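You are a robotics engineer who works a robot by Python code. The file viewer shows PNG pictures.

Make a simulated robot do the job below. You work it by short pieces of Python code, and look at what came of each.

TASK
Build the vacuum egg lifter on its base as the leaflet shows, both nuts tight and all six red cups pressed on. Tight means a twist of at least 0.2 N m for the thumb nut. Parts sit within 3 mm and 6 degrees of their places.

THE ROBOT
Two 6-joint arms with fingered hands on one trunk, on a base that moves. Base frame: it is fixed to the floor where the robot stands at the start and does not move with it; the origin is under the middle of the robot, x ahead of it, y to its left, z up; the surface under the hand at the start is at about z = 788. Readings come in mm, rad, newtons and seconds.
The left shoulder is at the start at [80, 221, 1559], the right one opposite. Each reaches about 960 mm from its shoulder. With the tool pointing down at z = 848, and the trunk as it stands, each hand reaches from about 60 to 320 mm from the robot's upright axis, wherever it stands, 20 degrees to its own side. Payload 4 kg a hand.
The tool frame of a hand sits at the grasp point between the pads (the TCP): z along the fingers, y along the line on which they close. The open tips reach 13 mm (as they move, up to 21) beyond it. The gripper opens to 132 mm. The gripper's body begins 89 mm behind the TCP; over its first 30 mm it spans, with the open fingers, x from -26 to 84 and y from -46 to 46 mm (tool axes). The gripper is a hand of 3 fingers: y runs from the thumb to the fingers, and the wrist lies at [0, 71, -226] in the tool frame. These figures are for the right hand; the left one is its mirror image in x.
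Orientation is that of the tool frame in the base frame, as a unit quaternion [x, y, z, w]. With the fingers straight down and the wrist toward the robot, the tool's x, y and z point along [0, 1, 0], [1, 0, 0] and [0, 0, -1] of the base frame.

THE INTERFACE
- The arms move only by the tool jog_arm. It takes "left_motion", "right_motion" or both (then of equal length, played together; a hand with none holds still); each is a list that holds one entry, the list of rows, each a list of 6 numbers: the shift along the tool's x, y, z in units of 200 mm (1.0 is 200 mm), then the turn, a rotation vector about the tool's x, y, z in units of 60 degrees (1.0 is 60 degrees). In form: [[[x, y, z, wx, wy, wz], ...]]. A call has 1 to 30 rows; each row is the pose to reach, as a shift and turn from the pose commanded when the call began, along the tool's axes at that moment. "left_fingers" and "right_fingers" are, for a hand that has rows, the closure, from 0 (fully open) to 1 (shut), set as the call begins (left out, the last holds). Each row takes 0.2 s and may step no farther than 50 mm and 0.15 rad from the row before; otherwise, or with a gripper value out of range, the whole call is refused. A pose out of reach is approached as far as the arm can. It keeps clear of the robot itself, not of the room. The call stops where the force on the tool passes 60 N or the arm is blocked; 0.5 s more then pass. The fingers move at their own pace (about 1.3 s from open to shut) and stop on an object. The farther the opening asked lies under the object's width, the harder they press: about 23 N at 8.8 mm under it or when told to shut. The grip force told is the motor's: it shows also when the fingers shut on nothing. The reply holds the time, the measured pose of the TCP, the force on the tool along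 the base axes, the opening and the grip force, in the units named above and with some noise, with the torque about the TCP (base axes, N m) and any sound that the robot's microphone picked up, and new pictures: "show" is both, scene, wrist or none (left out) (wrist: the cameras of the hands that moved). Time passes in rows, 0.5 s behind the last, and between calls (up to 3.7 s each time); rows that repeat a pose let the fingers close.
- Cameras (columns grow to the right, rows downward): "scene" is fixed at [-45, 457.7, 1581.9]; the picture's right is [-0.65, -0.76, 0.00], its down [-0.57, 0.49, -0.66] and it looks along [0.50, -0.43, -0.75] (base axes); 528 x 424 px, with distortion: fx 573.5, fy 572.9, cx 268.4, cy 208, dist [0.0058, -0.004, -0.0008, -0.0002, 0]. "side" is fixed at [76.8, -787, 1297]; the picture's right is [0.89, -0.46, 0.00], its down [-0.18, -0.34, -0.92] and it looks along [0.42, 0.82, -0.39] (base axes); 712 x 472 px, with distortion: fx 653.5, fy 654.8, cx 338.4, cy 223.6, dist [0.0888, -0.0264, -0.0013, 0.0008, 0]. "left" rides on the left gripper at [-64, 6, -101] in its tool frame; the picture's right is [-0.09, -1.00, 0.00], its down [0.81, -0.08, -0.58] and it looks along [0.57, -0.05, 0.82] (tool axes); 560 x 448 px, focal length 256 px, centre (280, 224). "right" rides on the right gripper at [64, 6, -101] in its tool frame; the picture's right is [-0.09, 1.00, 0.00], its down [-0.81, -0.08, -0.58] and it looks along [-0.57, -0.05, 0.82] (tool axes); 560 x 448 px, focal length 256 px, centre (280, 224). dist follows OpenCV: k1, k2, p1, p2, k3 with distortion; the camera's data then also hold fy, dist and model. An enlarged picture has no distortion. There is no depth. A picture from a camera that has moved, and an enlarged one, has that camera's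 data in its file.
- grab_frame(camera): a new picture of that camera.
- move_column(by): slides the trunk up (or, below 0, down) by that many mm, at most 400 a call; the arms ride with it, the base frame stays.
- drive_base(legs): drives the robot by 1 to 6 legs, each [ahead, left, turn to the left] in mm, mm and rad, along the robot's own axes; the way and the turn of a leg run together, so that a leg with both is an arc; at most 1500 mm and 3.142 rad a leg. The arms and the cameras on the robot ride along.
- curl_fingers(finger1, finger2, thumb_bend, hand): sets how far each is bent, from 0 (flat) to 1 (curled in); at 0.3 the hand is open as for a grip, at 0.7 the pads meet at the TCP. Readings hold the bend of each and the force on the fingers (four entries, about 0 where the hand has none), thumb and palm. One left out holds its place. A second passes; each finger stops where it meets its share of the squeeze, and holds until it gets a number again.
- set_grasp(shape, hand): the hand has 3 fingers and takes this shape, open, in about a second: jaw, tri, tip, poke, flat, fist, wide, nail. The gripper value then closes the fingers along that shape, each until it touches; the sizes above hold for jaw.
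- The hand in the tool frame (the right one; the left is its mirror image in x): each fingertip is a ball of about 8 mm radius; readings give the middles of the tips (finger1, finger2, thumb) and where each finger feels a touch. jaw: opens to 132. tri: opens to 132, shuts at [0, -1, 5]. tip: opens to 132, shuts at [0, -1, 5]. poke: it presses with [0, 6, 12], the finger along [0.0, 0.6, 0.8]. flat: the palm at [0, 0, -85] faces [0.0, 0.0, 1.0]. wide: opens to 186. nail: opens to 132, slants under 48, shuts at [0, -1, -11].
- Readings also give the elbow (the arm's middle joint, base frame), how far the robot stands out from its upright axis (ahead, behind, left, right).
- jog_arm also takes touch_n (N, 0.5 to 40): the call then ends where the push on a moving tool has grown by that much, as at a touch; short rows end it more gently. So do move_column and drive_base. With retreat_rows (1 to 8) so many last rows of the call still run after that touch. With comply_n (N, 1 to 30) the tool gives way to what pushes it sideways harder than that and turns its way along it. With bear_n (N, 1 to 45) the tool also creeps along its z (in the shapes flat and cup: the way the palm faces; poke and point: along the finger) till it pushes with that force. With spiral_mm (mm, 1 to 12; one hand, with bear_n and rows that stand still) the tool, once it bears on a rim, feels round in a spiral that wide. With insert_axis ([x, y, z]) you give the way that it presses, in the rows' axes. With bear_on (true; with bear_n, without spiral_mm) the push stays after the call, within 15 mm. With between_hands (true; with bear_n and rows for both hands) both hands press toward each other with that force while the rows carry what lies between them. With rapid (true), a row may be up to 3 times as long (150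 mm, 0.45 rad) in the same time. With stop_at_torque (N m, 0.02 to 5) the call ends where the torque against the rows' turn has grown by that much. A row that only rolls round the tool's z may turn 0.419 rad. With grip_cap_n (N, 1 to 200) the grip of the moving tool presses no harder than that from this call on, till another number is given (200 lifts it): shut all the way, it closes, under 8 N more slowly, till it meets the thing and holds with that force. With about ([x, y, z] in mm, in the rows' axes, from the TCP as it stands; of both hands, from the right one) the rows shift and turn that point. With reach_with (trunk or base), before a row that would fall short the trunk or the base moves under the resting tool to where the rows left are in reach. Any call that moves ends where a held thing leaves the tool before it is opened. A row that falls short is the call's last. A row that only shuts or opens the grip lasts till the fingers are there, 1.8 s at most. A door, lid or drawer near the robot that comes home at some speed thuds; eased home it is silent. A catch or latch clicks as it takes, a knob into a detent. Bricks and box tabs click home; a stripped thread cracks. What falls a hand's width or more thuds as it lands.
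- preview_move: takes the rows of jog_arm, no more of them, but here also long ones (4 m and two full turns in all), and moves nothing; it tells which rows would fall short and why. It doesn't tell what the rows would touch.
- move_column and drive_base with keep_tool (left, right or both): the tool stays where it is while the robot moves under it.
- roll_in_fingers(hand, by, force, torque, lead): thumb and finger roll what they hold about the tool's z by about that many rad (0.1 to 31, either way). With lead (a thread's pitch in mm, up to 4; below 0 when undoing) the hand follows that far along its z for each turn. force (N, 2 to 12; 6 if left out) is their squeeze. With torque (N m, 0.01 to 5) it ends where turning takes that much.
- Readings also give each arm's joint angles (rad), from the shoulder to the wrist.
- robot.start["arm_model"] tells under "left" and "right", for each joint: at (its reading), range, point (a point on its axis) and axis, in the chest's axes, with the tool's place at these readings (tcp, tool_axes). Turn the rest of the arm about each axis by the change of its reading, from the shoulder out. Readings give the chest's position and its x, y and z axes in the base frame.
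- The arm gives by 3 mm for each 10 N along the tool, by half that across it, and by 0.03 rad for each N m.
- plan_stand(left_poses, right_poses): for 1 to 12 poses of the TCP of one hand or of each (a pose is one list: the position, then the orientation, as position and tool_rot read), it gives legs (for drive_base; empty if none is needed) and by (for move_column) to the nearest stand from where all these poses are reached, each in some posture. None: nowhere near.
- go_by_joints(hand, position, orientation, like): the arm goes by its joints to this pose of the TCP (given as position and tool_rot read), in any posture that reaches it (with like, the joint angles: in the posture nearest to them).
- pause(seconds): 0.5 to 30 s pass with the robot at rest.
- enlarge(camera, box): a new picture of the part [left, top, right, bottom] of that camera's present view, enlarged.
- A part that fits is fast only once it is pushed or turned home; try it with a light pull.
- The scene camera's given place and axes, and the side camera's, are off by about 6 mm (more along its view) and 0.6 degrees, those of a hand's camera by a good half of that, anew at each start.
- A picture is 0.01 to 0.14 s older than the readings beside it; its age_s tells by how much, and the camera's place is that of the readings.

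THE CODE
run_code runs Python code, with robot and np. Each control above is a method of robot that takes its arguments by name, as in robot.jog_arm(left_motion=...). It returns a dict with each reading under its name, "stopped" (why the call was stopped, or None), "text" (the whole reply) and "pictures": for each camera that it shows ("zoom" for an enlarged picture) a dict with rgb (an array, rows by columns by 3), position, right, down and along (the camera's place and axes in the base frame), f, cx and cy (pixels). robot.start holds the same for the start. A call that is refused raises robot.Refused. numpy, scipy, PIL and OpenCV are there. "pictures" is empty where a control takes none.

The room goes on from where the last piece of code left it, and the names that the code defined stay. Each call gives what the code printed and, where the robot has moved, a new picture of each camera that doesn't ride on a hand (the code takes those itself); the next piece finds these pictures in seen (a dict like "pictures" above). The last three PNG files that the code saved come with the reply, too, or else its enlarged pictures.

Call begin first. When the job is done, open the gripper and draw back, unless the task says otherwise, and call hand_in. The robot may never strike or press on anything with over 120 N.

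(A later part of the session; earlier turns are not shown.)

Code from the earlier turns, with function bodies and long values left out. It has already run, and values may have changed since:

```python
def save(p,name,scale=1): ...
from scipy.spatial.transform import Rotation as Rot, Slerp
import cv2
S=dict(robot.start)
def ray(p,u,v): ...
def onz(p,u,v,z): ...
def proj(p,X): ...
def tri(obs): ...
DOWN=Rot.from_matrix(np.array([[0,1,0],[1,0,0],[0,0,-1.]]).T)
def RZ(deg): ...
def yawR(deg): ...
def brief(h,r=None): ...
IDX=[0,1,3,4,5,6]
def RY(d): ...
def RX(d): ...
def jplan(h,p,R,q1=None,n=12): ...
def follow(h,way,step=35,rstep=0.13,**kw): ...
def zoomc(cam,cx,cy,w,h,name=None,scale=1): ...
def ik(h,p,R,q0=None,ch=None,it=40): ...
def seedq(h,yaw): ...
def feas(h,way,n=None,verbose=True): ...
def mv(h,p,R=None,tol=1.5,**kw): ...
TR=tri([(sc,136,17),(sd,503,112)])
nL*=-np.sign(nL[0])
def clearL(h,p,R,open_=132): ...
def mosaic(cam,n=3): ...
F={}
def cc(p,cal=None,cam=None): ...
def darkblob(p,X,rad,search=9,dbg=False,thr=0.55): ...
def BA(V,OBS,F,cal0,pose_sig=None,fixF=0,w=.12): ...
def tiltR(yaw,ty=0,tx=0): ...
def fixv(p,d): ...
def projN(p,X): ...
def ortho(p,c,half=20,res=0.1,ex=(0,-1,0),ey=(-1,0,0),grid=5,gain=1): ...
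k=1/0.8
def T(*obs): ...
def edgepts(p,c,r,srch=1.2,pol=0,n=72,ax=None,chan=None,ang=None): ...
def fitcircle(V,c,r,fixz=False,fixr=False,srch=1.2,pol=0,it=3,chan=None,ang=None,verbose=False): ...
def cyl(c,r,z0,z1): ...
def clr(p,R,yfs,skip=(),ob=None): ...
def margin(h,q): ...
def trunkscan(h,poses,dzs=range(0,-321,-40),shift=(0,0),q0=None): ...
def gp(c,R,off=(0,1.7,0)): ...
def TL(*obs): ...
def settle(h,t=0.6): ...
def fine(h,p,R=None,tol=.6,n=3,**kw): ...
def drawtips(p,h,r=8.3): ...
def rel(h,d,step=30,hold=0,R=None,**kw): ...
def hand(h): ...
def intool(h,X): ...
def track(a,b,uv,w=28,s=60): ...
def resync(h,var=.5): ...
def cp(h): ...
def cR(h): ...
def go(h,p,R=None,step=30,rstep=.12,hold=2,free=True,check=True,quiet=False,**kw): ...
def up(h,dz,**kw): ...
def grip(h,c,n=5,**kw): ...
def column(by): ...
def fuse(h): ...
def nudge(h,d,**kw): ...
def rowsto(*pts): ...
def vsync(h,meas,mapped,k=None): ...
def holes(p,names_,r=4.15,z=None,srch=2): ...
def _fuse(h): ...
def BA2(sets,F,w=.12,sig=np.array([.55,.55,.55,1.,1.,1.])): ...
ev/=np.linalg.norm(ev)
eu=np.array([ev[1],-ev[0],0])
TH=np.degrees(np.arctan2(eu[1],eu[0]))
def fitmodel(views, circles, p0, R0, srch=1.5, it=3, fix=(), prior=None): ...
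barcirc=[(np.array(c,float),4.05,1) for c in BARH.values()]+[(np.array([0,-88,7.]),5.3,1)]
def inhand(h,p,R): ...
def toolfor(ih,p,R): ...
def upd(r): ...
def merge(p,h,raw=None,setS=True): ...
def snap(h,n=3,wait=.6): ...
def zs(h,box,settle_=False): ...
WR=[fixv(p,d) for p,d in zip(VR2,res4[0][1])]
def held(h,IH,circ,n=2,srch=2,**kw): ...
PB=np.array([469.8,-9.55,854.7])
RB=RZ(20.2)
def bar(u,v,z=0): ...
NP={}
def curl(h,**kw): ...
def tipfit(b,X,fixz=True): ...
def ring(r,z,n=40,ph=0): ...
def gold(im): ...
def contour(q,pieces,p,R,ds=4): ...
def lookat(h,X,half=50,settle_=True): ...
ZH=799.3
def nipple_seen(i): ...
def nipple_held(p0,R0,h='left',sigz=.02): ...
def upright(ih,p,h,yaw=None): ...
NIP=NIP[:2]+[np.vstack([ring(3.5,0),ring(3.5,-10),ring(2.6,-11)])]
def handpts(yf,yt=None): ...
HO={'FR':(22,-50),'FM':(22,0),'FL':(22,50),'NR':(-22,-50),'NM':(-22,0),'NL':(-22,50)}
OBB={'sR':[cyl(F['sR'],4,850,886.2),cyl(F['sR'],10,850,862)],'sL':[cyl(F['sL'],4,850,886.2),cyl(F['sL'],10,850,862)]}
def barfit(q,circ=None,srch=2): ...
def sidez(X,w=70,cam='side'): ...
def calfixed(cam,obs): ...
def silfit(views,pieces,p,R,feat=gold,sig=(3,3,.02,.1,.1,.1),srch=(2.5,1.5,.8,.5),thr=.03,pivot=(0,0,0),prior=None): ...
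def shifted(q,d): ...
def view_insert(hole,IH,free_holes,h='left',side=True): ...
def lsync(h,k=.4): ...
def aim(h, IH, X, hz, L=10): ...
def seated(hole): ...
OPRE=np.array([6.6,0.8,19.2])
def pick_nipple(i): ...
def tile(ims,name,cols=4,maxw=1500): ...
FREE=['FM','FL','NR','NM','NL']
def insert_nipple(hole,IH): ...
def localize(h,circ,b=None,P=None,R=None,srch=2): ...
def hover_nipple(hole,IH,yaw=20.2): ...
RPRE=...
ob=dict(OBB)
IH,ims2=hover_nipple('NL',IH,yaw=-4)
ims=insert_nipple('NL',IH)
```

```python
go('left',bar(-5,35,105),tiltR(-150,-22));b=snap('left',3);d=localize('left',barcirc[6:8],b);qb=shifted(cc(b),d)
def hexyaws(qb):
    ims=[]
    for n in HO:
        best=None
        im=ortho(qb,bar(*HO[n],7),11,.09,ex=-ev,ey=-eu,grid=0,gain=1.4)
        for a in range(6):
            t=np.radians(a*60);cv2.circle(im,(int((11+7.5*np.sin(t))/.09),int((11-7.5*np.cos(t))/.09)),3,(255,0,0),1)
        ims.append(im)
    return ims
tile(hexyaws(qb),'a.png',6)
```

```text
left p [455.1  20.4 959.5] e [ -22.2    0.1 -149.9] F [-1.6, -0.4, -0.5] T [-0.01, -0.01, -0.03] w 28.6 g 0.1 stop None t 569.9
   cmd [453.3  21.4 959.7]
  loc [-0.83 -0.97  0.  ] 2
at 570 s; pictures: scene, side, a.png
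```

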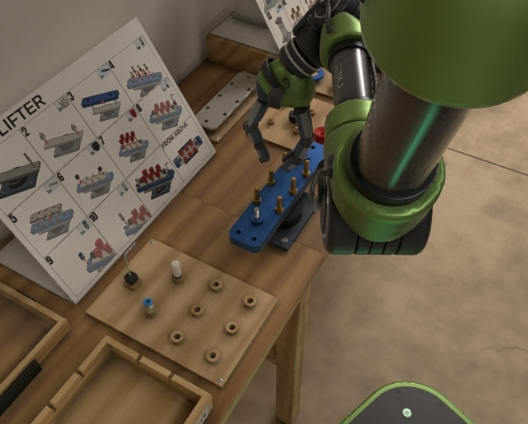

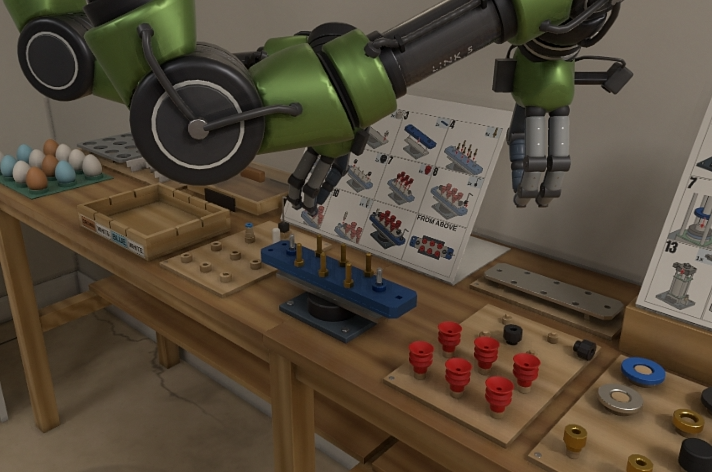

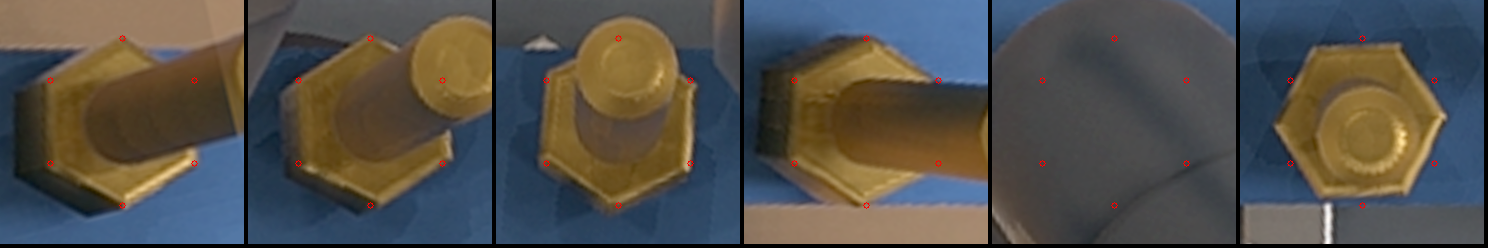

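```python
def turn_nipple(hole,deg,y0=-150):
    X=bar(*HO[hole]);O=np.array([6.4,.8,31.]);R0=Rot.from_euler('xyz',[1.5,-2.5,y0],degrees=True)*DOWN
    go('left',X-R0.apply(O)+[0,0,35],R0,quiet=True)
    b=snap('left',2);localize('left',barcirc[6:8],b);lsync('left')
    go('left',X-R0.apply(O),R0,step=4,touch_n=3,hold=0,quiet=True)
    for t in range(3):
        q=lookat('left',X+[0,0,20]);p,R,ims=silfit([q],NIP[:2],X,RZ(TH),sig=(3,3,.02,.005,.005,.5));e=intool('left',p)-O;print(e.round(1))
        if abs(e[0]*.82-e[1]*.57)<.9 and abs(e[0]*.57+e[1]*.82)<1.5: break
        nudge('left',[e[0]*.7,e[1]*.7,0],quiet=True)
    curl('left',finger2=.78,thumb_bend=.78)
    c=cp('left')+cR('left').apply(O);R1=RZ(deg)*cR('left')
    go('left',c-R1.apply(O),R1,rstep=.06,free=False)
    curl('left',finger2=.655,thumb_bend=.655);up('left',35,step=10,quiet=True)
turn_nipple('NL',22)
go('left',bar(0,35,115),tiltR(-160,-22),quiet=True);b=snap('left',3);d=localize('left',barcirc[6:8],b);qb=shifted(cc(b),d)
tile(hexyaws(qb),'a.png',6)
```

```text
loc [-1.32  0.07  0.  ] 2
  sil inl 0.78 found [0.71]
[-1.4 -0.1 -1.2]
  sil inl 0.73 found [0.74]
[ 1.2 -0.3  0. ]
  sil inl 0.76 found [0.71]
[ 1.1 -0.3  0. ]
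  bend [0.6, 0.7, 0.69] w 19.1 g 3.2 F [-0.2, -0.2, 1.1]
  tips [[-12.2, 23.8, 5.6], [11.3, 10.4, 2.9], [0.3, -7.7, 1.7]] ff [0.0, 3.2, 0.1, 0.0, 3.3, 0.0] touch [None, [9.0, 3.7, 3.3], [5.0, -2.0, 2.1]]
left p [428.   36.1 885. ] e [   1.5   -2.6 -128.1] F [-0.4, 0.2, 0.7] T [0.0, -0.01, 0.01] w 19.2 g 3.1 stop None t 582.4
   cmd [428.4  35.6 885.4]
  bend [0.6, 0.66, 0.65] w 27.8 g 0.1 F [0.3, -0.8, -0.3]
  tips [[-12.2, 23.8, 5.6], [12.0, 15.1, 3.7], [0.3, -17.5, 4.1]] ff [0.0, 0.1, 0.1, 0.1, 0.0, 0.0] touch [None, [9.0, 3.9, 3.1], [5.0, -1.6, 1.9]]
  loc [-1.32  0.35  0.  ] 2
at 589 s; pictures: scene, side, a.png
```

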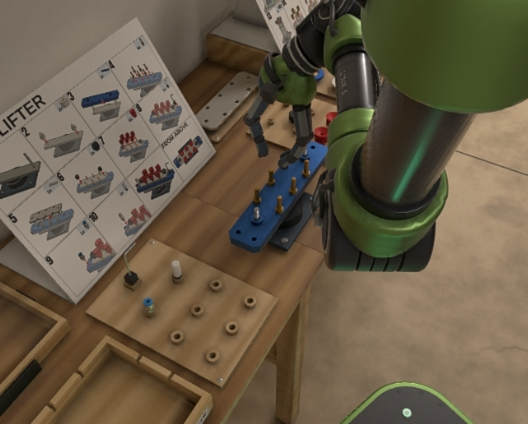

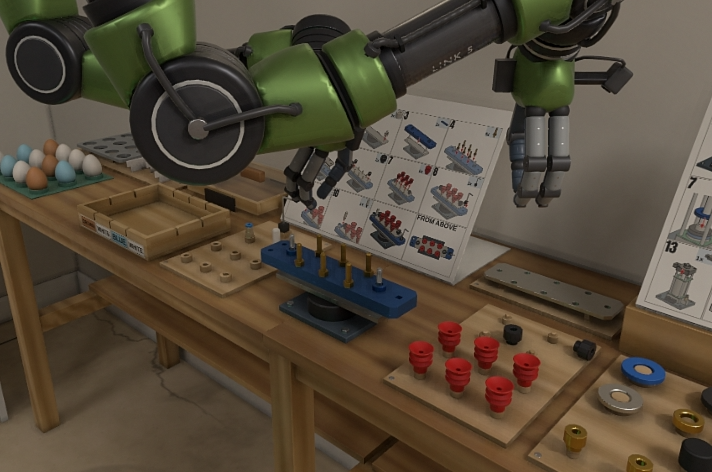

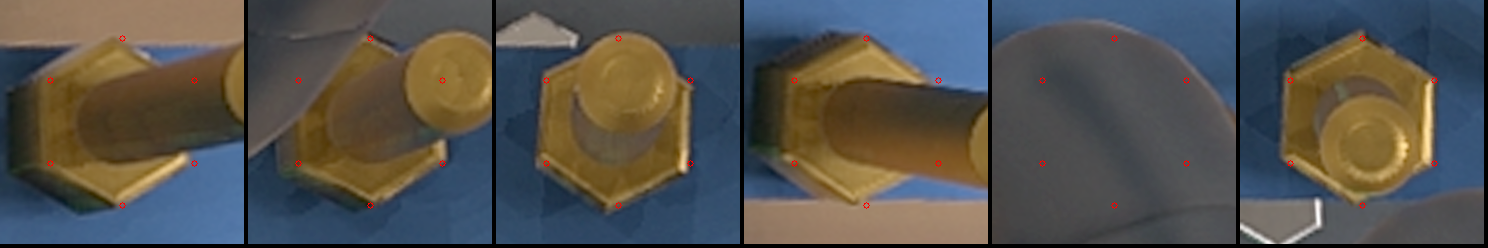

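```python
PLc=(F['plR']+F['plL'])/2;print(PLc)
platecirc=[(np.array([u,v,0.]),4.6,0) for u,v in[(-22,-50),(-22,0),(-22,50),(22,-50),(22,0),(22,50),(0,-88),(0,88)]]
pp,Rp=fitmodel([WR[12],WR[14]],platecirc,PLc,RZ(TH),srch=1.2,fix=(3,4));print(pp,Rp.as_euler('xyz',degrees=True))
tile([ortho(WR[14],pp,115,.17,ex=-ev,ey=-eu,grid=10,gain=1.3)[400:950]],'a.png')
zoomc('side',550,290,170,113,'b.png',1.5)
for t in([400,300,1120],[380,320,1100]):
    print(ik('left',t,tiltR(-150,-20)))
```

```text
[ 788.215 -132.711  806.414]
  fit used [0, 1, 2, 3, 4, 5, 6, 7, 0, 1, 2, 3, 4, 5, 6, 7] res 0.128 dr 0.21
[ 787.46  -132.419  805.568] [ 0.     0.    20.173]
(array([-0.072, -0.075,  0.   ,  2.324, -0.623, -1.724, -2.942]), 8.55295774259349e-05)
(array([-0.006, -0.163,  0.   ,  2.342, -0.584, -1.637, -2.947]), 0.00022018798885481213)
at 589 s; pictures: a.png, b.png
```

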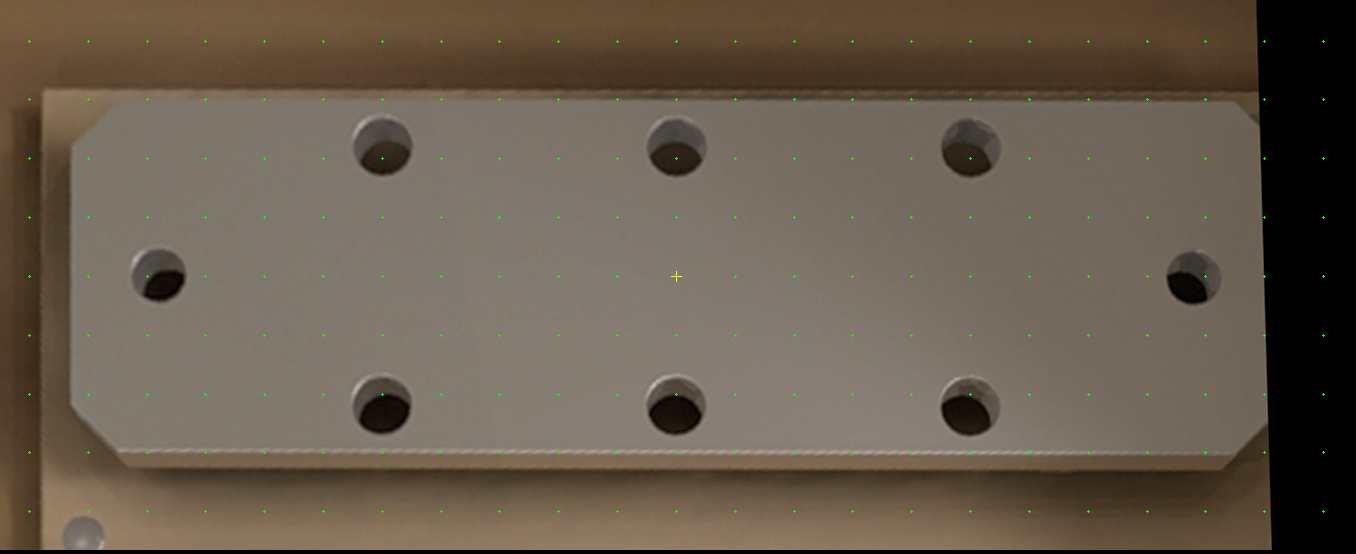

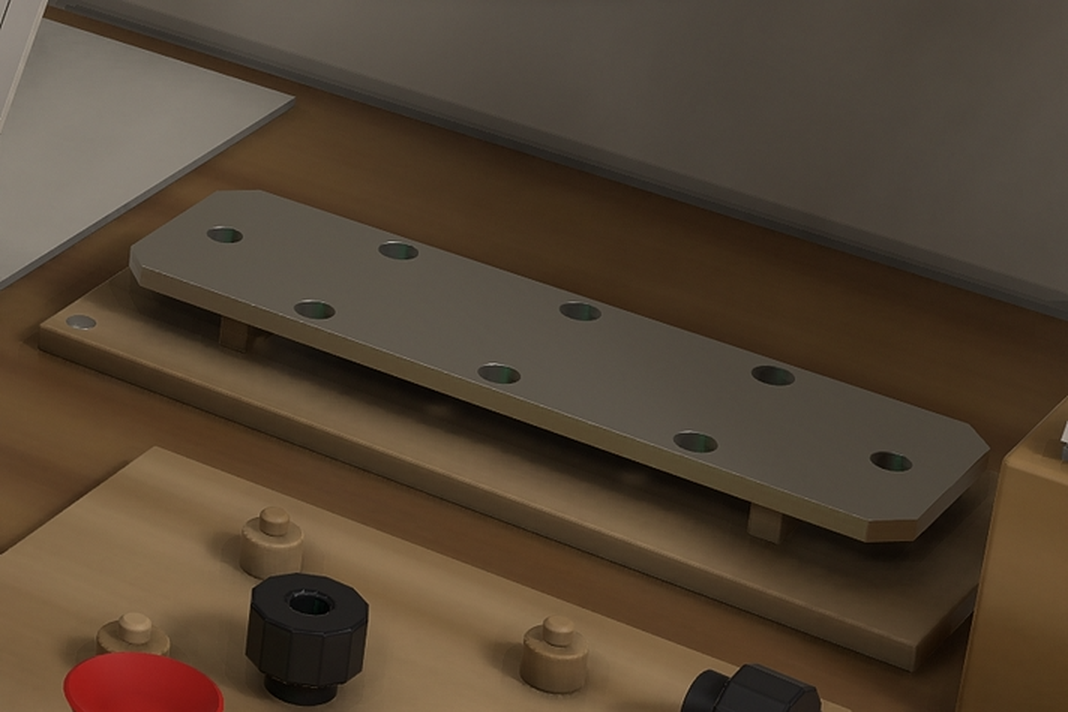

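```python
def uvz(X,o): d=np.array(X)-o;return np.array([d@eu,d@ev,X[2]]).round(1)
sc0=dict(robot.start['pictures']['scene'],cam='scene');sd0=dict(robot.start['pictures']['side'],cam='side')
X,e=tri([(sc0,283,53),(sd0,636,305)]);print('leaflet2 BL',uvz(X,pp),e)
print('box corner',uvz(onz(WR[12],577*k,125*k,780),pp),'box top',uvz(onz(WR[12],505*k,40*k,840),pp))
print('table back',uvz(onz(WR[14],347*k,300*k,780),pp),uvz(onz(WR[12],125*k,300*k,780),pp),'wall?',uvz(onz(WR[14],335*k,300*k,780),pp))
print('leaflet1',uvz(F['leafBR'],pp),uvz(TR[0],pp))
# left edge of the second leaflet, in its own plane
for uv_ in[(636,305),(712,68)]:
    o,d=ray(sd0,*uv_);Y=o+d*((X-o)@nL)/(d@nL);print(uvz(Y,pp))
go('left',[400,300,1120],tiltR(-145,-20))
Rb=yawR(20.17-180)
trunkscan('right',[([*pp[:2],806],Rb),([*pp[:2],930],Rb),([680,-170,930],Rb),([600,-200,940],Rb)],dzs=(-200,-230,-260,-290),q0=[-.2,.1,0,1.5,.2,-.9,2.7])
```

```text
leaflet2 BL [ -65.4 -141.3  857.9] [1.18, 1.18]
box corner [ -62.5 -130.3  780. ] box top [ -58.9 -133.3  840. ]
table back [150.5  32.7 780. ] [150.3   4.8 780. ] wall? [159.4  34.1 780. ]
leaflet1 [-54.  140.  781.8] [  75.7  149.6 1048.4]
[ -64.8 -141.7  858.9]
[  80.9 -132.3 1144.2]
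left p [ 398.9  301.3 1117.5] e [ -20.    -0.2 -144.9] F [0.5, -0.2, -0.2] T [-0.02, 0.02, -0.01] w 27.8 g 0.0 stop None t 592.7
   cmd [ 399.9  300.1 1119.8]
-200 [None, 0.16, 0.15, 0.18]
-230 [None, 0.14, 0.14, 0.16]
-260 [0.22, 0.13, 0.12, 0.14]
-290 [0.19, 0.11, 0.11, 0.12]
at 593 s; pictures: scene, side
```

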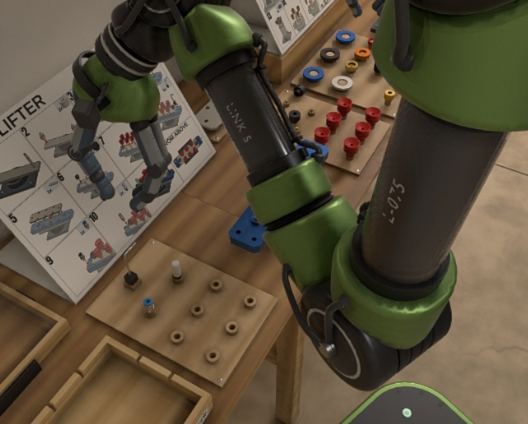

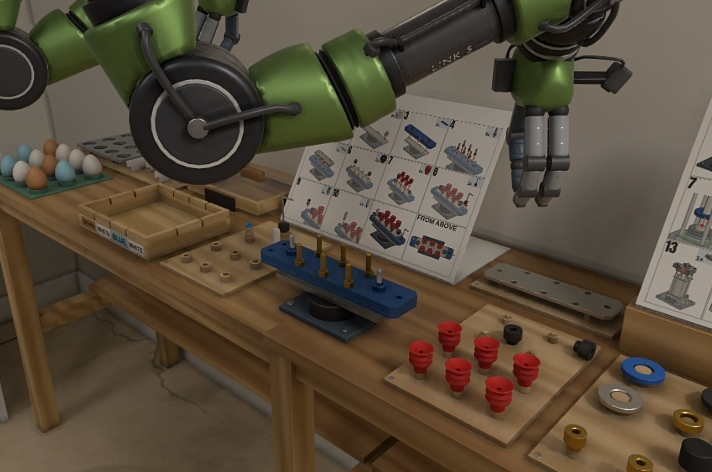

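```python
upd(robot.set_grasp(shape='jaw',hand='right'))
go('right',[630,-215,1000],Rb,fingers=1-70/132)
r=upd(robot.move_column(by=-200,keep_tool='right'));settle('right');print(r['stopped'],S['chest position']);brief('left');brief('right')
resync('left');resync('right')
go('right',[*(pp[:2]-eu[:2]*90),900],Rb);print(S['right_joint angles'],S['right_elbow'])
```

```text
right p [ 629.  -215.8 1000.5] e [  -0.1   -0.1 -159.6] F [-0.5, 0.1, -0.2] T [0.0, 0.01, 0.01] w 69.9 g 0.0 stop None t 596.3
   cmd [ 629.8 -215.1 1000.1]
None [2.6, 0.4, 1325.3]
left p [399.6 301.8 917.7] e [ -20.    -0.2 -144.9] F [0.9, 0.4, -0.1] T [0.01, -0.01, 0.01] w 27.8 g 0.0 stop None t 600.4
right p [ 628.1 -217.  1000.9] e [  -0.1   -0.1 -159.6] F [0.3, 0.6, -0.3] T [-0.05, -0.01, 0.03] w 70.0 g 0.1 stop None t 600.4
right p [ 703.4 -160.9  899.8] e [  -0.     0.3 -160. ] F [-0.5, -0.1, 0.1] T [-0.03, 0.0, 0.01] w 70.0 g 0.1 stop None t 602.6
   cmd [ 703.1 -163.2  900. ]
[-0.065, 0.545, 0.0, 1.44, 0.188, -1.304, 2.873] [304.4, -203.5, 1023.6]
at 603 s; pictures: scene, side
```

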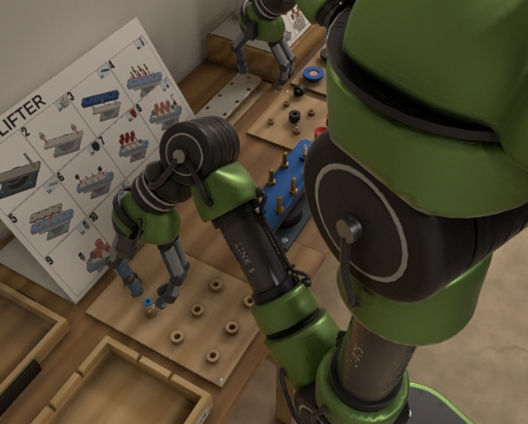

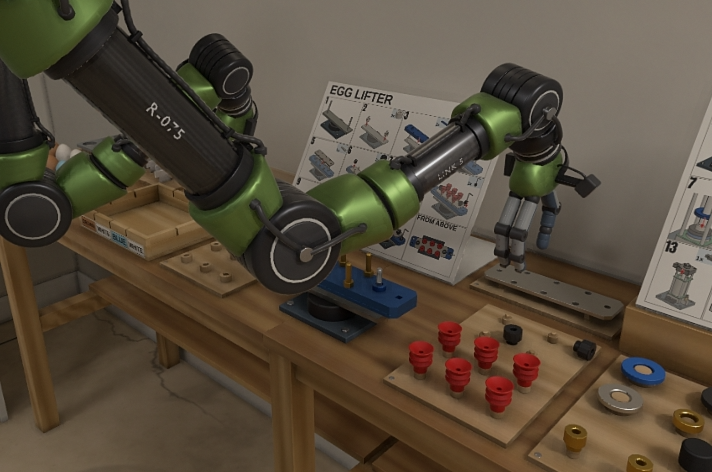

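```python
platecirc=[(np.array([u,v,0.]),5.0 if u else 4.5,0) for u,v in[(-22,-50),(-22,0),(-22,50),(22,-50),(22,0),(22,50),(0,-88),(0,88)]]
go('right',[*pp[:2],870],Rb,step=15)
b=snap('right',3);p1,R1=fitmodel([cc(b)],platecirc,pp,Rp,srch=1.5,fix=(3,4));print(p1,R1.as_euler('xyz',degrees=True))
go('right',[*pp[:2],835],Rb,step=10)
b=snap('right',3);p2,R2=fitmodel([cc(b)],platecirc,pp,Rp,srch=1.5,fix=(3,4));print(p2,R2.as_euler('xyz',degrees=True),intool('right',p2))
save(b,'a.png',.6)
```

```text
right p [ 789.2 -131.3  868.9] e [   0.2    0.1 -160. ] F [0.1, 0.8, 0.0] T [0.03, 0.03, 0.01] w 70.0 g 0.1 stop None t 605.3
   cmd [ 787.9 -132.1  869.7]
  fit used [0, 1, 2, 3, 4, 5, 7] res 0.065 dr -0.02
[ 786.927 -132.619  804.575] [ 0.     0.    20.237]
right p [ 790.1 -131.2  833.8] e [   0.    0. -160.] F [0.3, -0.9, 0.3] T [0.02, 0.04, -0.05] w 70.0 g 0.0 stop None t 607.2
   cmd [ 788.4 -132.   834.6]
  fit used [0, 1, 2, 3, 4, 5, 7] res 0.096 dr 0.02
[ 787.658 -132.107  805.798] [ 0.    0.   20.26] [ 0.193  3.095 27.986]
at 608 s; pictures: scene, side, a.png
```

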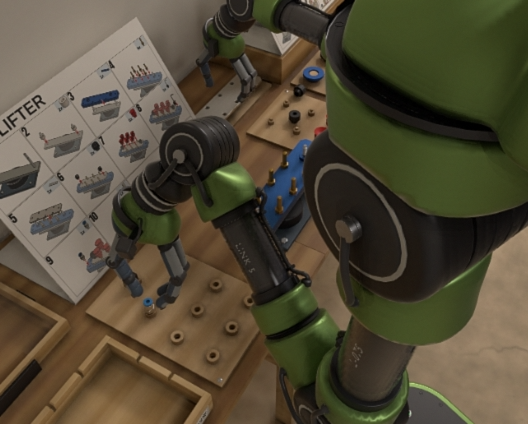

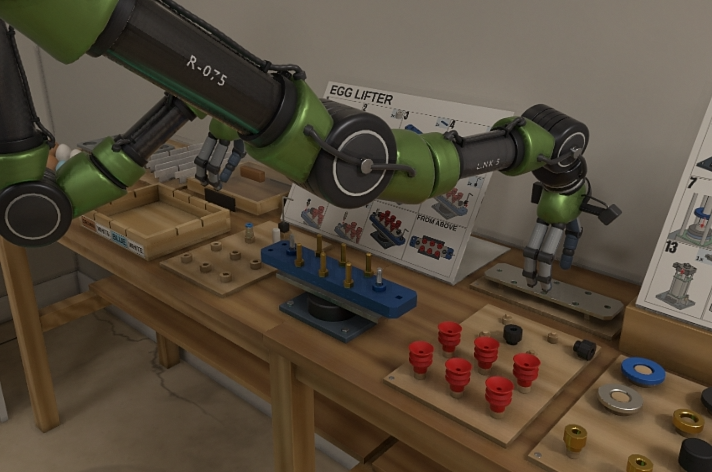

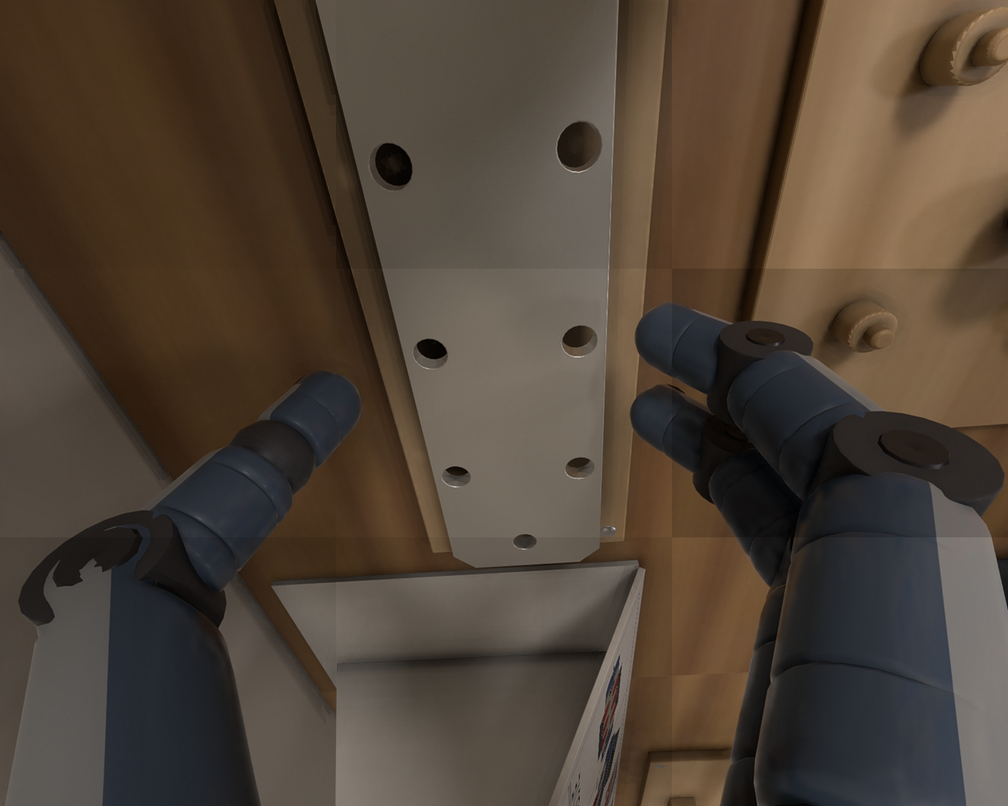

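```python
pp=np.array([787.35,-132.4,805.4]);Rp=RZ(20.23);Rb=yawR(20.23-180)
vsync('right',p2,pp,.6)
go('right',gp([*pp[:2],806.3],Rb,(0,-.3,0)),Rb,step=3,touch_n=3,hold=0)
b=snap('right',2);p2,R2=fitmodel([cc(b)],platecirc,pp,Rp,srch=1.5,fix=(3,4));print(p2,intool('right',p2));hand('right')
e=intool('right',p2)-[0,-.3,1.0]
if np.abs(e).max()>1.0:
    nudge('right',e*.8);b=snap('right',2);p2,R2=fitmodel([cc(b)],platecirc,pp,Rp,srch=1.5,fix=(3,4));print(p2,intool('right',p2))
tile([sidez(pp,110)['rgb']],'a.png')
```

```text
vsync [1.69 0.85] 0.6
right p [ 785.1 -132.5  806.6] e [   0.2   -0.  -160. ] F [-0.1, -0.1, -0.3] T [0.0, 0.01, 0.0] w 70.0 g 0.1 stop None t 611.0
   cmd [ 786.8 -132.5  806.3]
  fit used [0, 1, 2, 3, 4, 5, 7] res 0.093 dr -0.01
[ 786.693 -132.362  805.08 ] [ 1.056 -0.704  0.991]
  tips [[11.8, 43.1, 4.6], [-11.7, 42.9, 5.1], [0.8, -44.2, 4.3]] ff [0.1, 0.1, 0.0, 0.1, 0.0, 0.1] touch [[6.4, 11.2, 4.5], [-7.1, 10.1, 3.5], [0.1, -7.0, 3.9]]
right p [ 786.1 -133.1  806.5] e [   0.2   -0.  -160. ] F [-0.1, 0.6, 0.4] T [0.01, 0.03, 0.0] w 70.0 g 0.0 stop None t 612.5
   cmd [ 787.4 -133.2  806.4]
  fit used [0, 1, 2, 3, 4, 5, 7] res 0.098 dr -0.02
[ 786.811 -131.87   805.231] [-0.93  -0.456  0.588]
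at 613 s; pictures: scene, side, a.png
```

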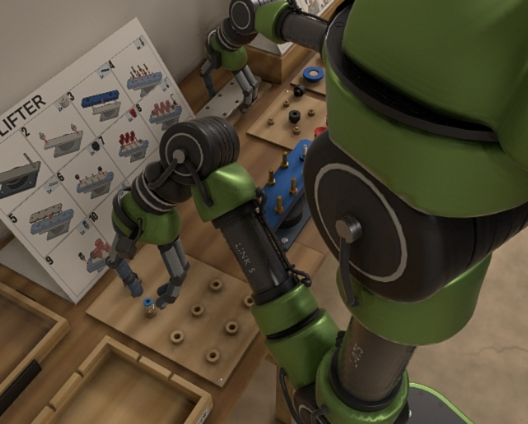

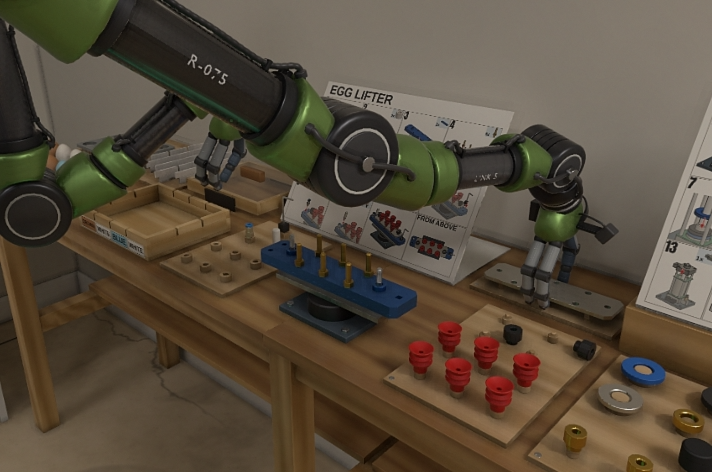

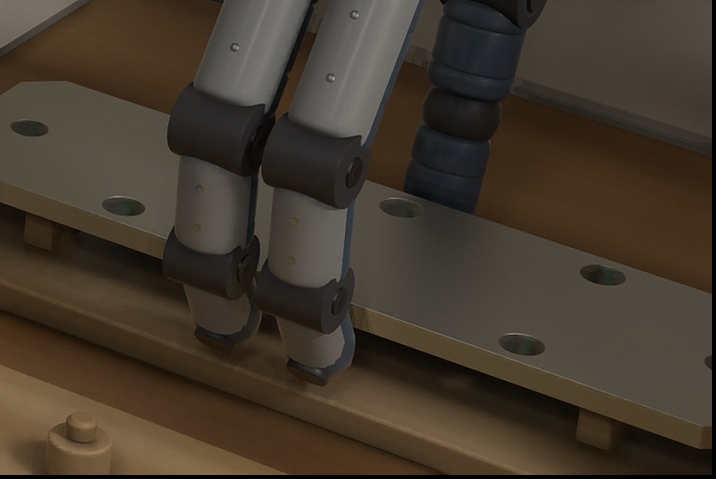

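```python
grip('right',1.0,n=7,grip_cap_n=18)
up('right',12,step=2,free=False);upd(robot.pause(seconds=1.5));brief('right');hand('right')
IHP=inhand('right',p2+[0,0,12],R2)
p,R,IHP,b=held('right',(np.array([-.9,-.5,.6]),IHP[1]),platecirc,n=3,srch=1.5)
tile([sidez(pp,110)['rgb']],'a.png')
```

```text
right p [ 786.1 -133.1  806.2] e [   0.2   -0.  -160. ] F [-0.4, 0.0, 1.0] T [-0.02, 0.02, 0.0] w 54.8 g 17.9 stop None t 615.5
  tips [[11.7, 35.3, 4.4], [-12.2, 35.3, 5.6], [-0.2, -36.5, 3.0]] ff [8.8, 8.1, 0.0, 0.0, 17.1, 0.0] touch [[10.9, 30.4, 5.6], [-12.2, 30.7, 4.9], [-0.1, -30.4, 3.4]]
right p [ 786.7 -133.8  816.6] e [   0.2    0.1 -160. ] F [-0.1, 0.2, -2.4] T [-0.01, 0.01, 0.0] w 54.8 g 18.2 stop None t 617.2
   cmd [ 787.4 -133.2  818.4]
right p [ 786.7 -133.8  816.6] e [   0.2   -0.  -160. ] F [0.0, -0.3, -1.3] T [-0.01, 0.02, -0.01] w 54.8 g 17.8 stop None t 618.7
  tips [[11.7, 35.3, 4.4], [-12.2, 35.3, 5.6], [-0.2, -36.5, 3.0]] ff [8.7, 8.2, 0.0, 0.1, 17.1, 0.1] touch [[11.5, 30.4, 5.3], [-12.1, 30.0, 5.3], [0.0, -30.3, 3.6]]
  fit used [0, 1, 2, 3, 4, 5, 7] res 0.074 dr 0.04
  part [ 786.5 -132.6  817.3] [-0.25 -0.74 20.29] inhand [-0.77  0.55 -0.13]
at 619 s; pictures: scene, side, a.png
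```

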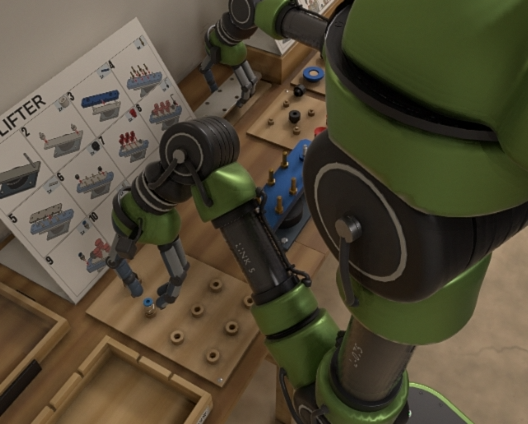

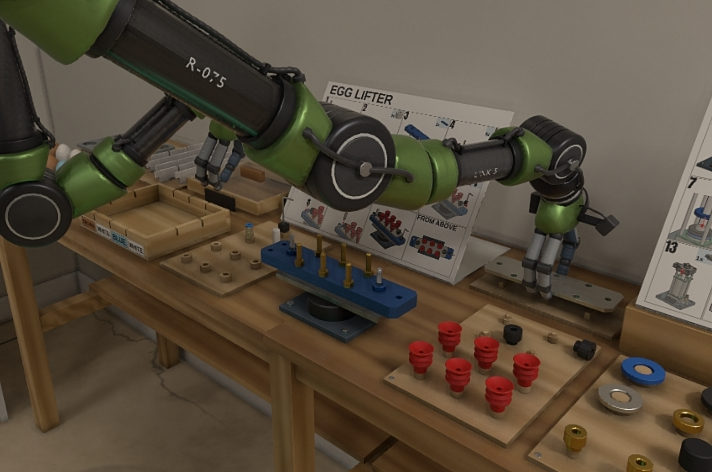

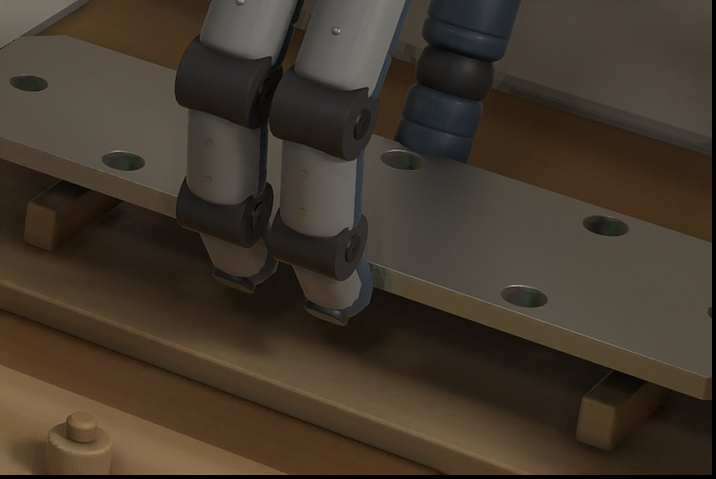

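```python
up('right',80,step=10)
go('right',cp('right')-eu*230,step=15)
column(110)
print(S['right_joint angles'],S['robot x, y, heading'],S['stands out'])
p,R,IHP,b=held('right',IHP,platecirc,n=2,srch=1.5)
Rb=yawR(20.2-180)
for s in(180,220,260):
    print(s);trunkscan('right',[(bar(0,0,z),Rb) for z in(12,80)],dzs=(-100,-150),shift=(ev*s-eu*15)[:2],q0=[-.2,.1,0,1.5,.2,-.9,2.7])
tile([np.zeros((8,8,3),np.uint8)],'a.png')
```

```text
right p [ 785.9 -133.6  898.3] e [   0.2   -0.  -160. ] F [0.2, -0.3, -2.9] T [0.0, -0.04, -0.02] w 54.8 g 18.4 stop None t 622.1
   cmd [ 787.2 -133.2  898.3]
right p [ 567.9 -212.1  897.9] e [   0.2   -0.  -160. ] F [0.4, 0.4, -1.4] T [0.01, 0.0, 0.02] w 55.1 g 18.0 stop None t 626.6
   cmd [ 570.9 -212.8  898.3]
right p [ 568.7 -210.8 1007.5] e [   0.2   -0.  -160. ] F [0.8, 0.0, -1.8] T [0.01, -0.01, 0.0] w 55.1 g 18.3 stop None t 629.9
left p [ 400.3  301.6 1028.4] e [ -20.    -0.2 -144.9] F [0.0, -1.1, 0.0] T [-0.03, -0.02, -0.01] w 27.8 g 0.1 stop None t 630.5
[3.6, 0.3, 1434.1] None
[0.035, 0.208, 0.0, 1.957, 0.244, -1.503, 2.826] [-0.5, 0.8, -0.001] [640.0, 290.0, 338.0, 301.0]
  fit used [0, 1, 2, 3, 4, 5, 7] res 0.065 dr 0.01
  part [ 569.3 -210.1 1006.9] [-0.22  0.44 20.15] inhand [-0.73 -0.37  0.33]
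180
-100 [0.22, 0.17]
-150 [0.19, 0.14]
220
-100 [0.33, 0.27]
-150 [0.29, 0.23]
260
-100 [0.43, 0.36]
-150 [0.38, 0.31]
at 631 s; pictures: scene, side, a.png
```

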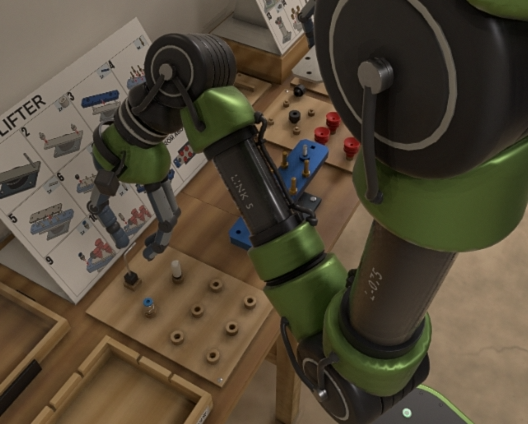

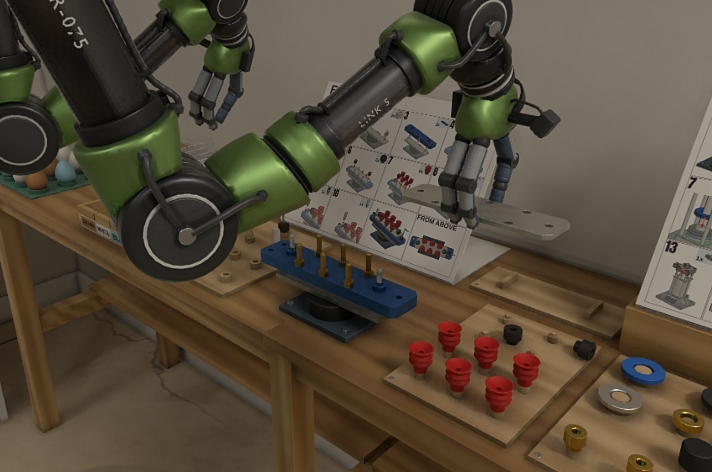

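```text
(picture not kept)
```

```python
ims=[]
for j in(5,7,3):
    q=WR[j];im=q['rgb'].copy()
    for z in range(0,1600,100):
        X=np.array([-45,458,z])
        if (X-q['position'])@q['along']>50:
            u,v=proj(q,X);cv2.circle(im,(int(u),int(v)),8,(255,0,0),-1)
    for X in([-380,490,0],[210,490,0],[-380,-100,0],[210,200,0]):
        if (np.array(X)-q['position'])@q['along']>50:
            u,v=proj(q,X);cv2.circle(im,(int(u),int(v)),10,(0,255,0),-1)
    ims.append(cv2.resize(im,None,fx=.4,fy=.4,interpolation=cv2.INTER_AREA))
tile(ims,'a.png',3,1900)
```

```text
at 631 s; pictures: a.png
```

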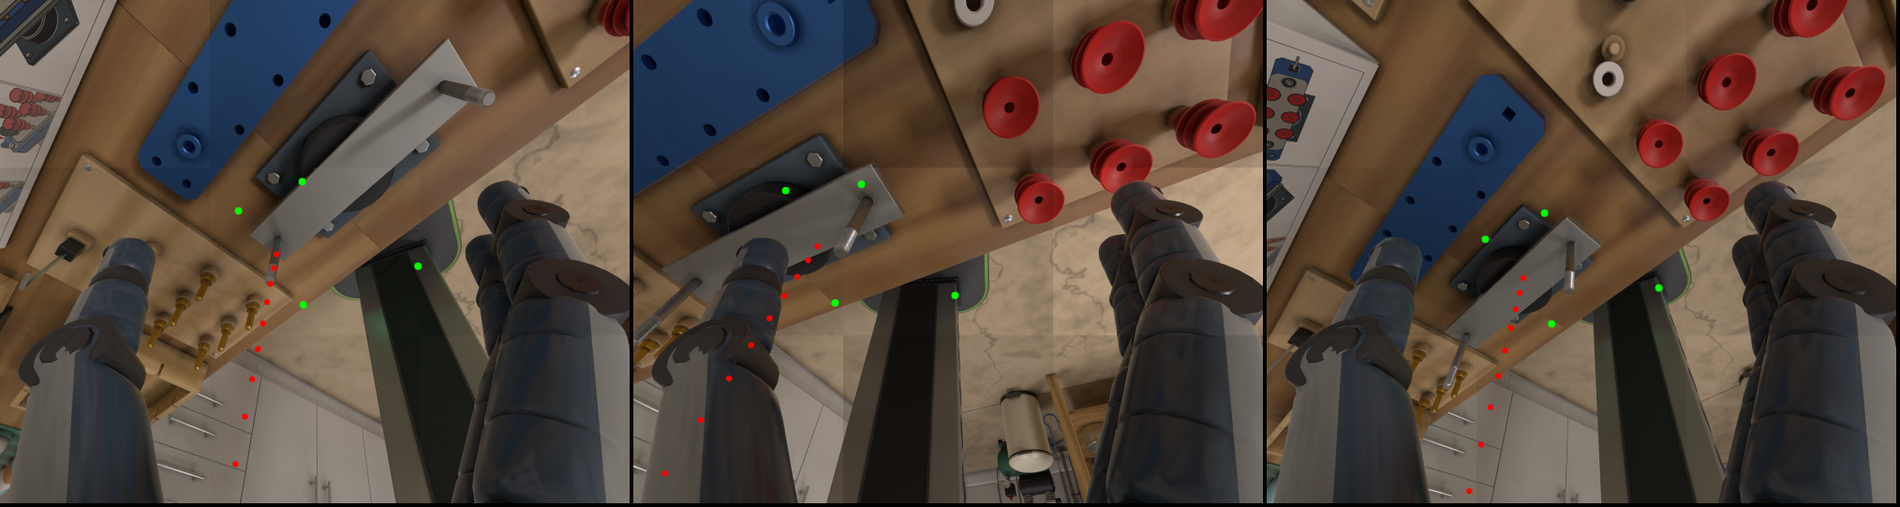

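```python
def drive(d,**kw):
    r=upd(robot.drive_base(legs=[[float(d[0]),float(d[1]),0.0]],**kw));settle('right',1.0)
    print(r['stopped'],S['robot x, y, heading'],S['chest position']);
    for h in('left','right'): resync(h);brief(h)
    return r
r=drive(ev*210-eu*20);print([l for l in r['text'].split('\n') if 'sound' in l or 'stop' in l])
p,R,IHP,b=held('right',IHP,platecirc,n=2,srch=1.5);save(b,'a.png',.7)
```

```text
None [-91.2, 189.3, -0.005] [-87.8, 191.5, 1432.8]
left p [ 308.4  493.  1027.3] e [ -20.    -0.2 -144.9] F [-0.2, -0.5, -0.3] T [0.01, 0.03, -0.02] w 27.8 g 0.0 stop None t 634.6
right p [ 476.2  -18.8 1009.4] e [   0.2    0.1 -160. ] F [-0.3, -0.3, -1.9] T [-0.01, -0.01, 0.02] w 55.1 g 18.1 stop None t 634.6
[]
  fit used [0, 1, 2, 3, 4, 5, 7] res 0.062 dr 0.02
  part [ 477.2  -18.  1008.2] [-0.21  0.37 20.13] inhand [-0.74 -0.36  0.39]
at 635 s; pictures: scene, side, a.png
```

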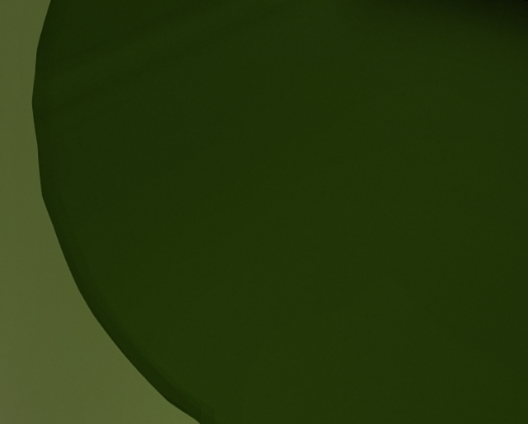

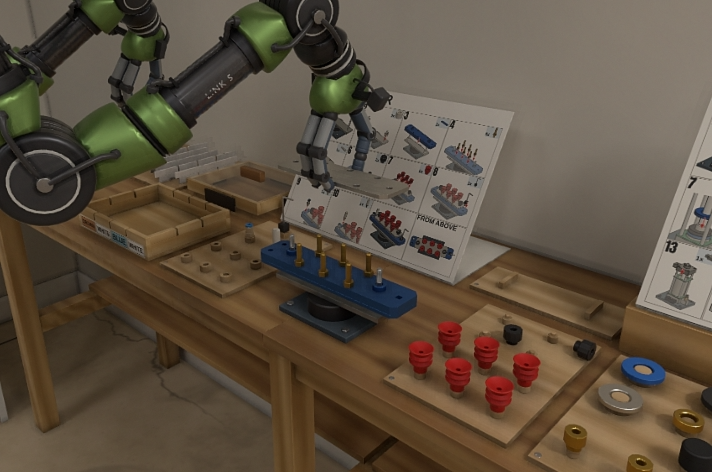

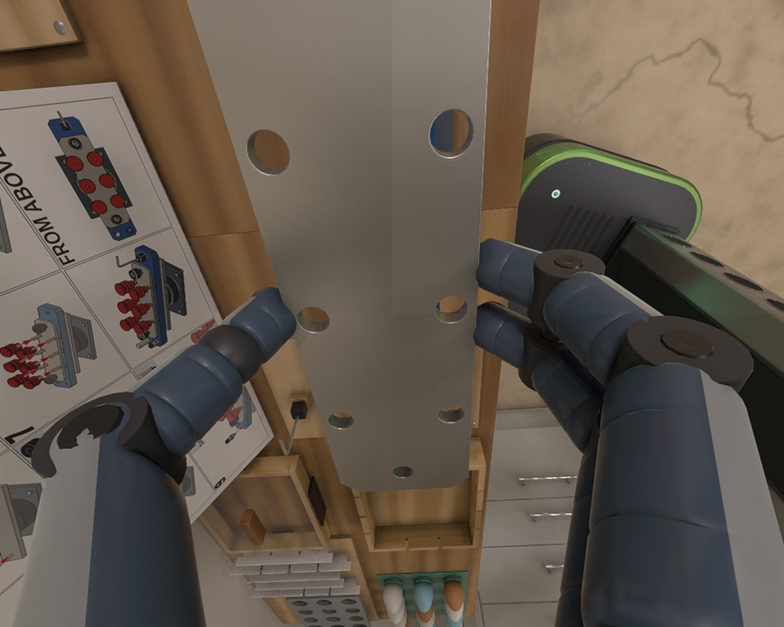

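```python
tp,Rt=toolfor(IHP,bar(-62,10,85),RB);go('right',tp,Rt,step=12)
b=snap('right',3);q=cc(b)
for n,X,r_ in[('pN',bar(-15,123),4.05),('pF',bar(15,123),4.05)]:
    x=fitcircle([q],X,r_,fixz=True,srch=2.5,pol=1);print(n,x and (x[0][:3]-X,x[0][3],x[1:]))
ims=[ortho(q,bar(*HO[n],36),8,.08,ex=-ev,ey=-eu,grid=2) for n in('FR','FM','FL','NR','NM','NL')]+[ortho(q,F['sL'],8,.08,ex=-ev,ey=-eu,grid=2)]
tile(ims,'a.png',7);save(b,'b.png',.5)
```

```text
right p [409.2 -22.8 937.5] e [  -0.3    0.4 -160.1] F [-0.1, -0.4, -1.5] T [-0.01, 0.01, -0.01] w 55.0 g 17.6 stop None t 638.2
   cmd [408.3 -22.5 939.5]
pN None
pF (array([1.381, 0.304, 0.   ]), np.float64(4.930657366422311), (0.24, 45))
at 639 s; pictures: scene, side, a.png, b.png
```

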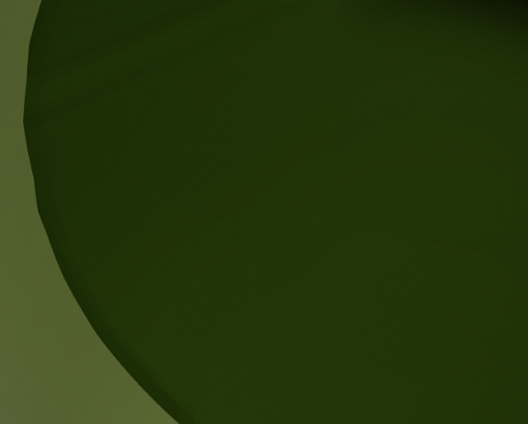

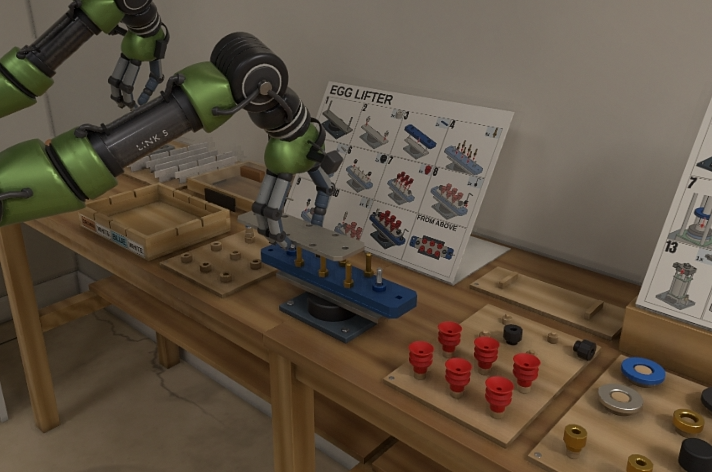

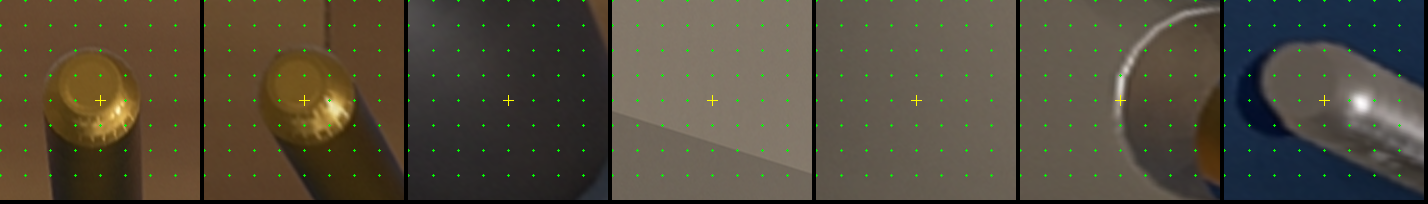

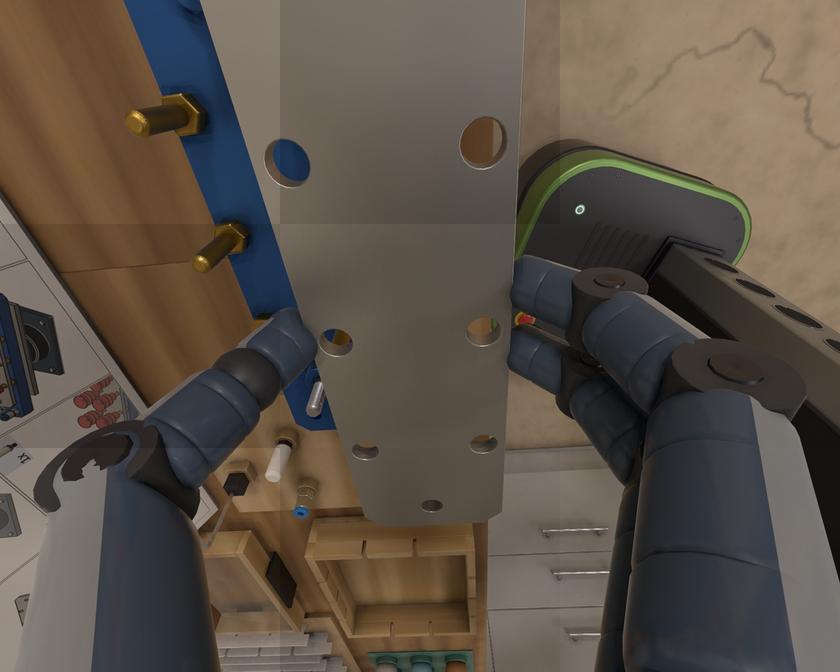

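```python
tp,Rt=toolfor(IHP,bar(0.5,0.3,65),RB);go('right',tp,Rt,step=12)
tp,Rt=toolfor(IHP,bar(0.5,0.3,45.5),RB);go('right',tp,Rt,step=4)
def plate_view():
    p,R,ih,b=held('right',IHP,platecirc,n=3,srch=1.5);q=cc(b)
    ims=[]
    for n in('FR','NR'):
        X=p+R.apply([*HO[n],0]);X[2]=PB[2]+36;ims.append(ortho(q,X,8,.06,ex=-ev,ey=-eu,grid=2,gain=1.3))
    qs=cc(sidez(p,170));ps,Rs=fitmodel([qs],platecirc,p,R,srch=1.5,fix=(2,3,4))
    print('  hand',RB.inv().apply(p-PB).round(1),'side',RB.inv().apply(ps-PB).round(1),Rs.as_euler('xyz',degrees=True).round(2))
    return p,R,ih,ims+[qs['rgb']]
p,R,IHP,ims=plate_view();tile(ims,'a.png')
```

```text
right p [470.   -9.8 918.6] e [  -0.3    0.4 -160. ] F [-1.0, -0.4, -2.0] T [0.01, -0.02, -0.01] w 55.0 g 17.9 stop None t 641.1
   cmd [470.1  -9.9 919.7]
right p [470.4 -10.2 898.7] e [  -0.3    0.4 -160. ] F [-0.2, 0.0, -1.5] T [-0.01, -0.04, -0.01] w 55.0 g 17.0 stop None t 642.8
   cmd [470.2 -10.  900. ]
  fit used [0, 1, 2, 3, 4, 5, 7] res 0.05 dr 0.01
  part [471.   -8.2 898. ] [ 0.08  0.07 20.17] inhand [-0.77 -0.4   0.43]
  fit used [0, 1, 3, 4, 6, 7] res 0.168 dr -0.14
  hand [ 1.6  0.9 43.3] side [ 1.2  0.3 43.3] [ 0.08  0.07 20.  ]
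at 643 s; pictures: scene, side, a.png
```

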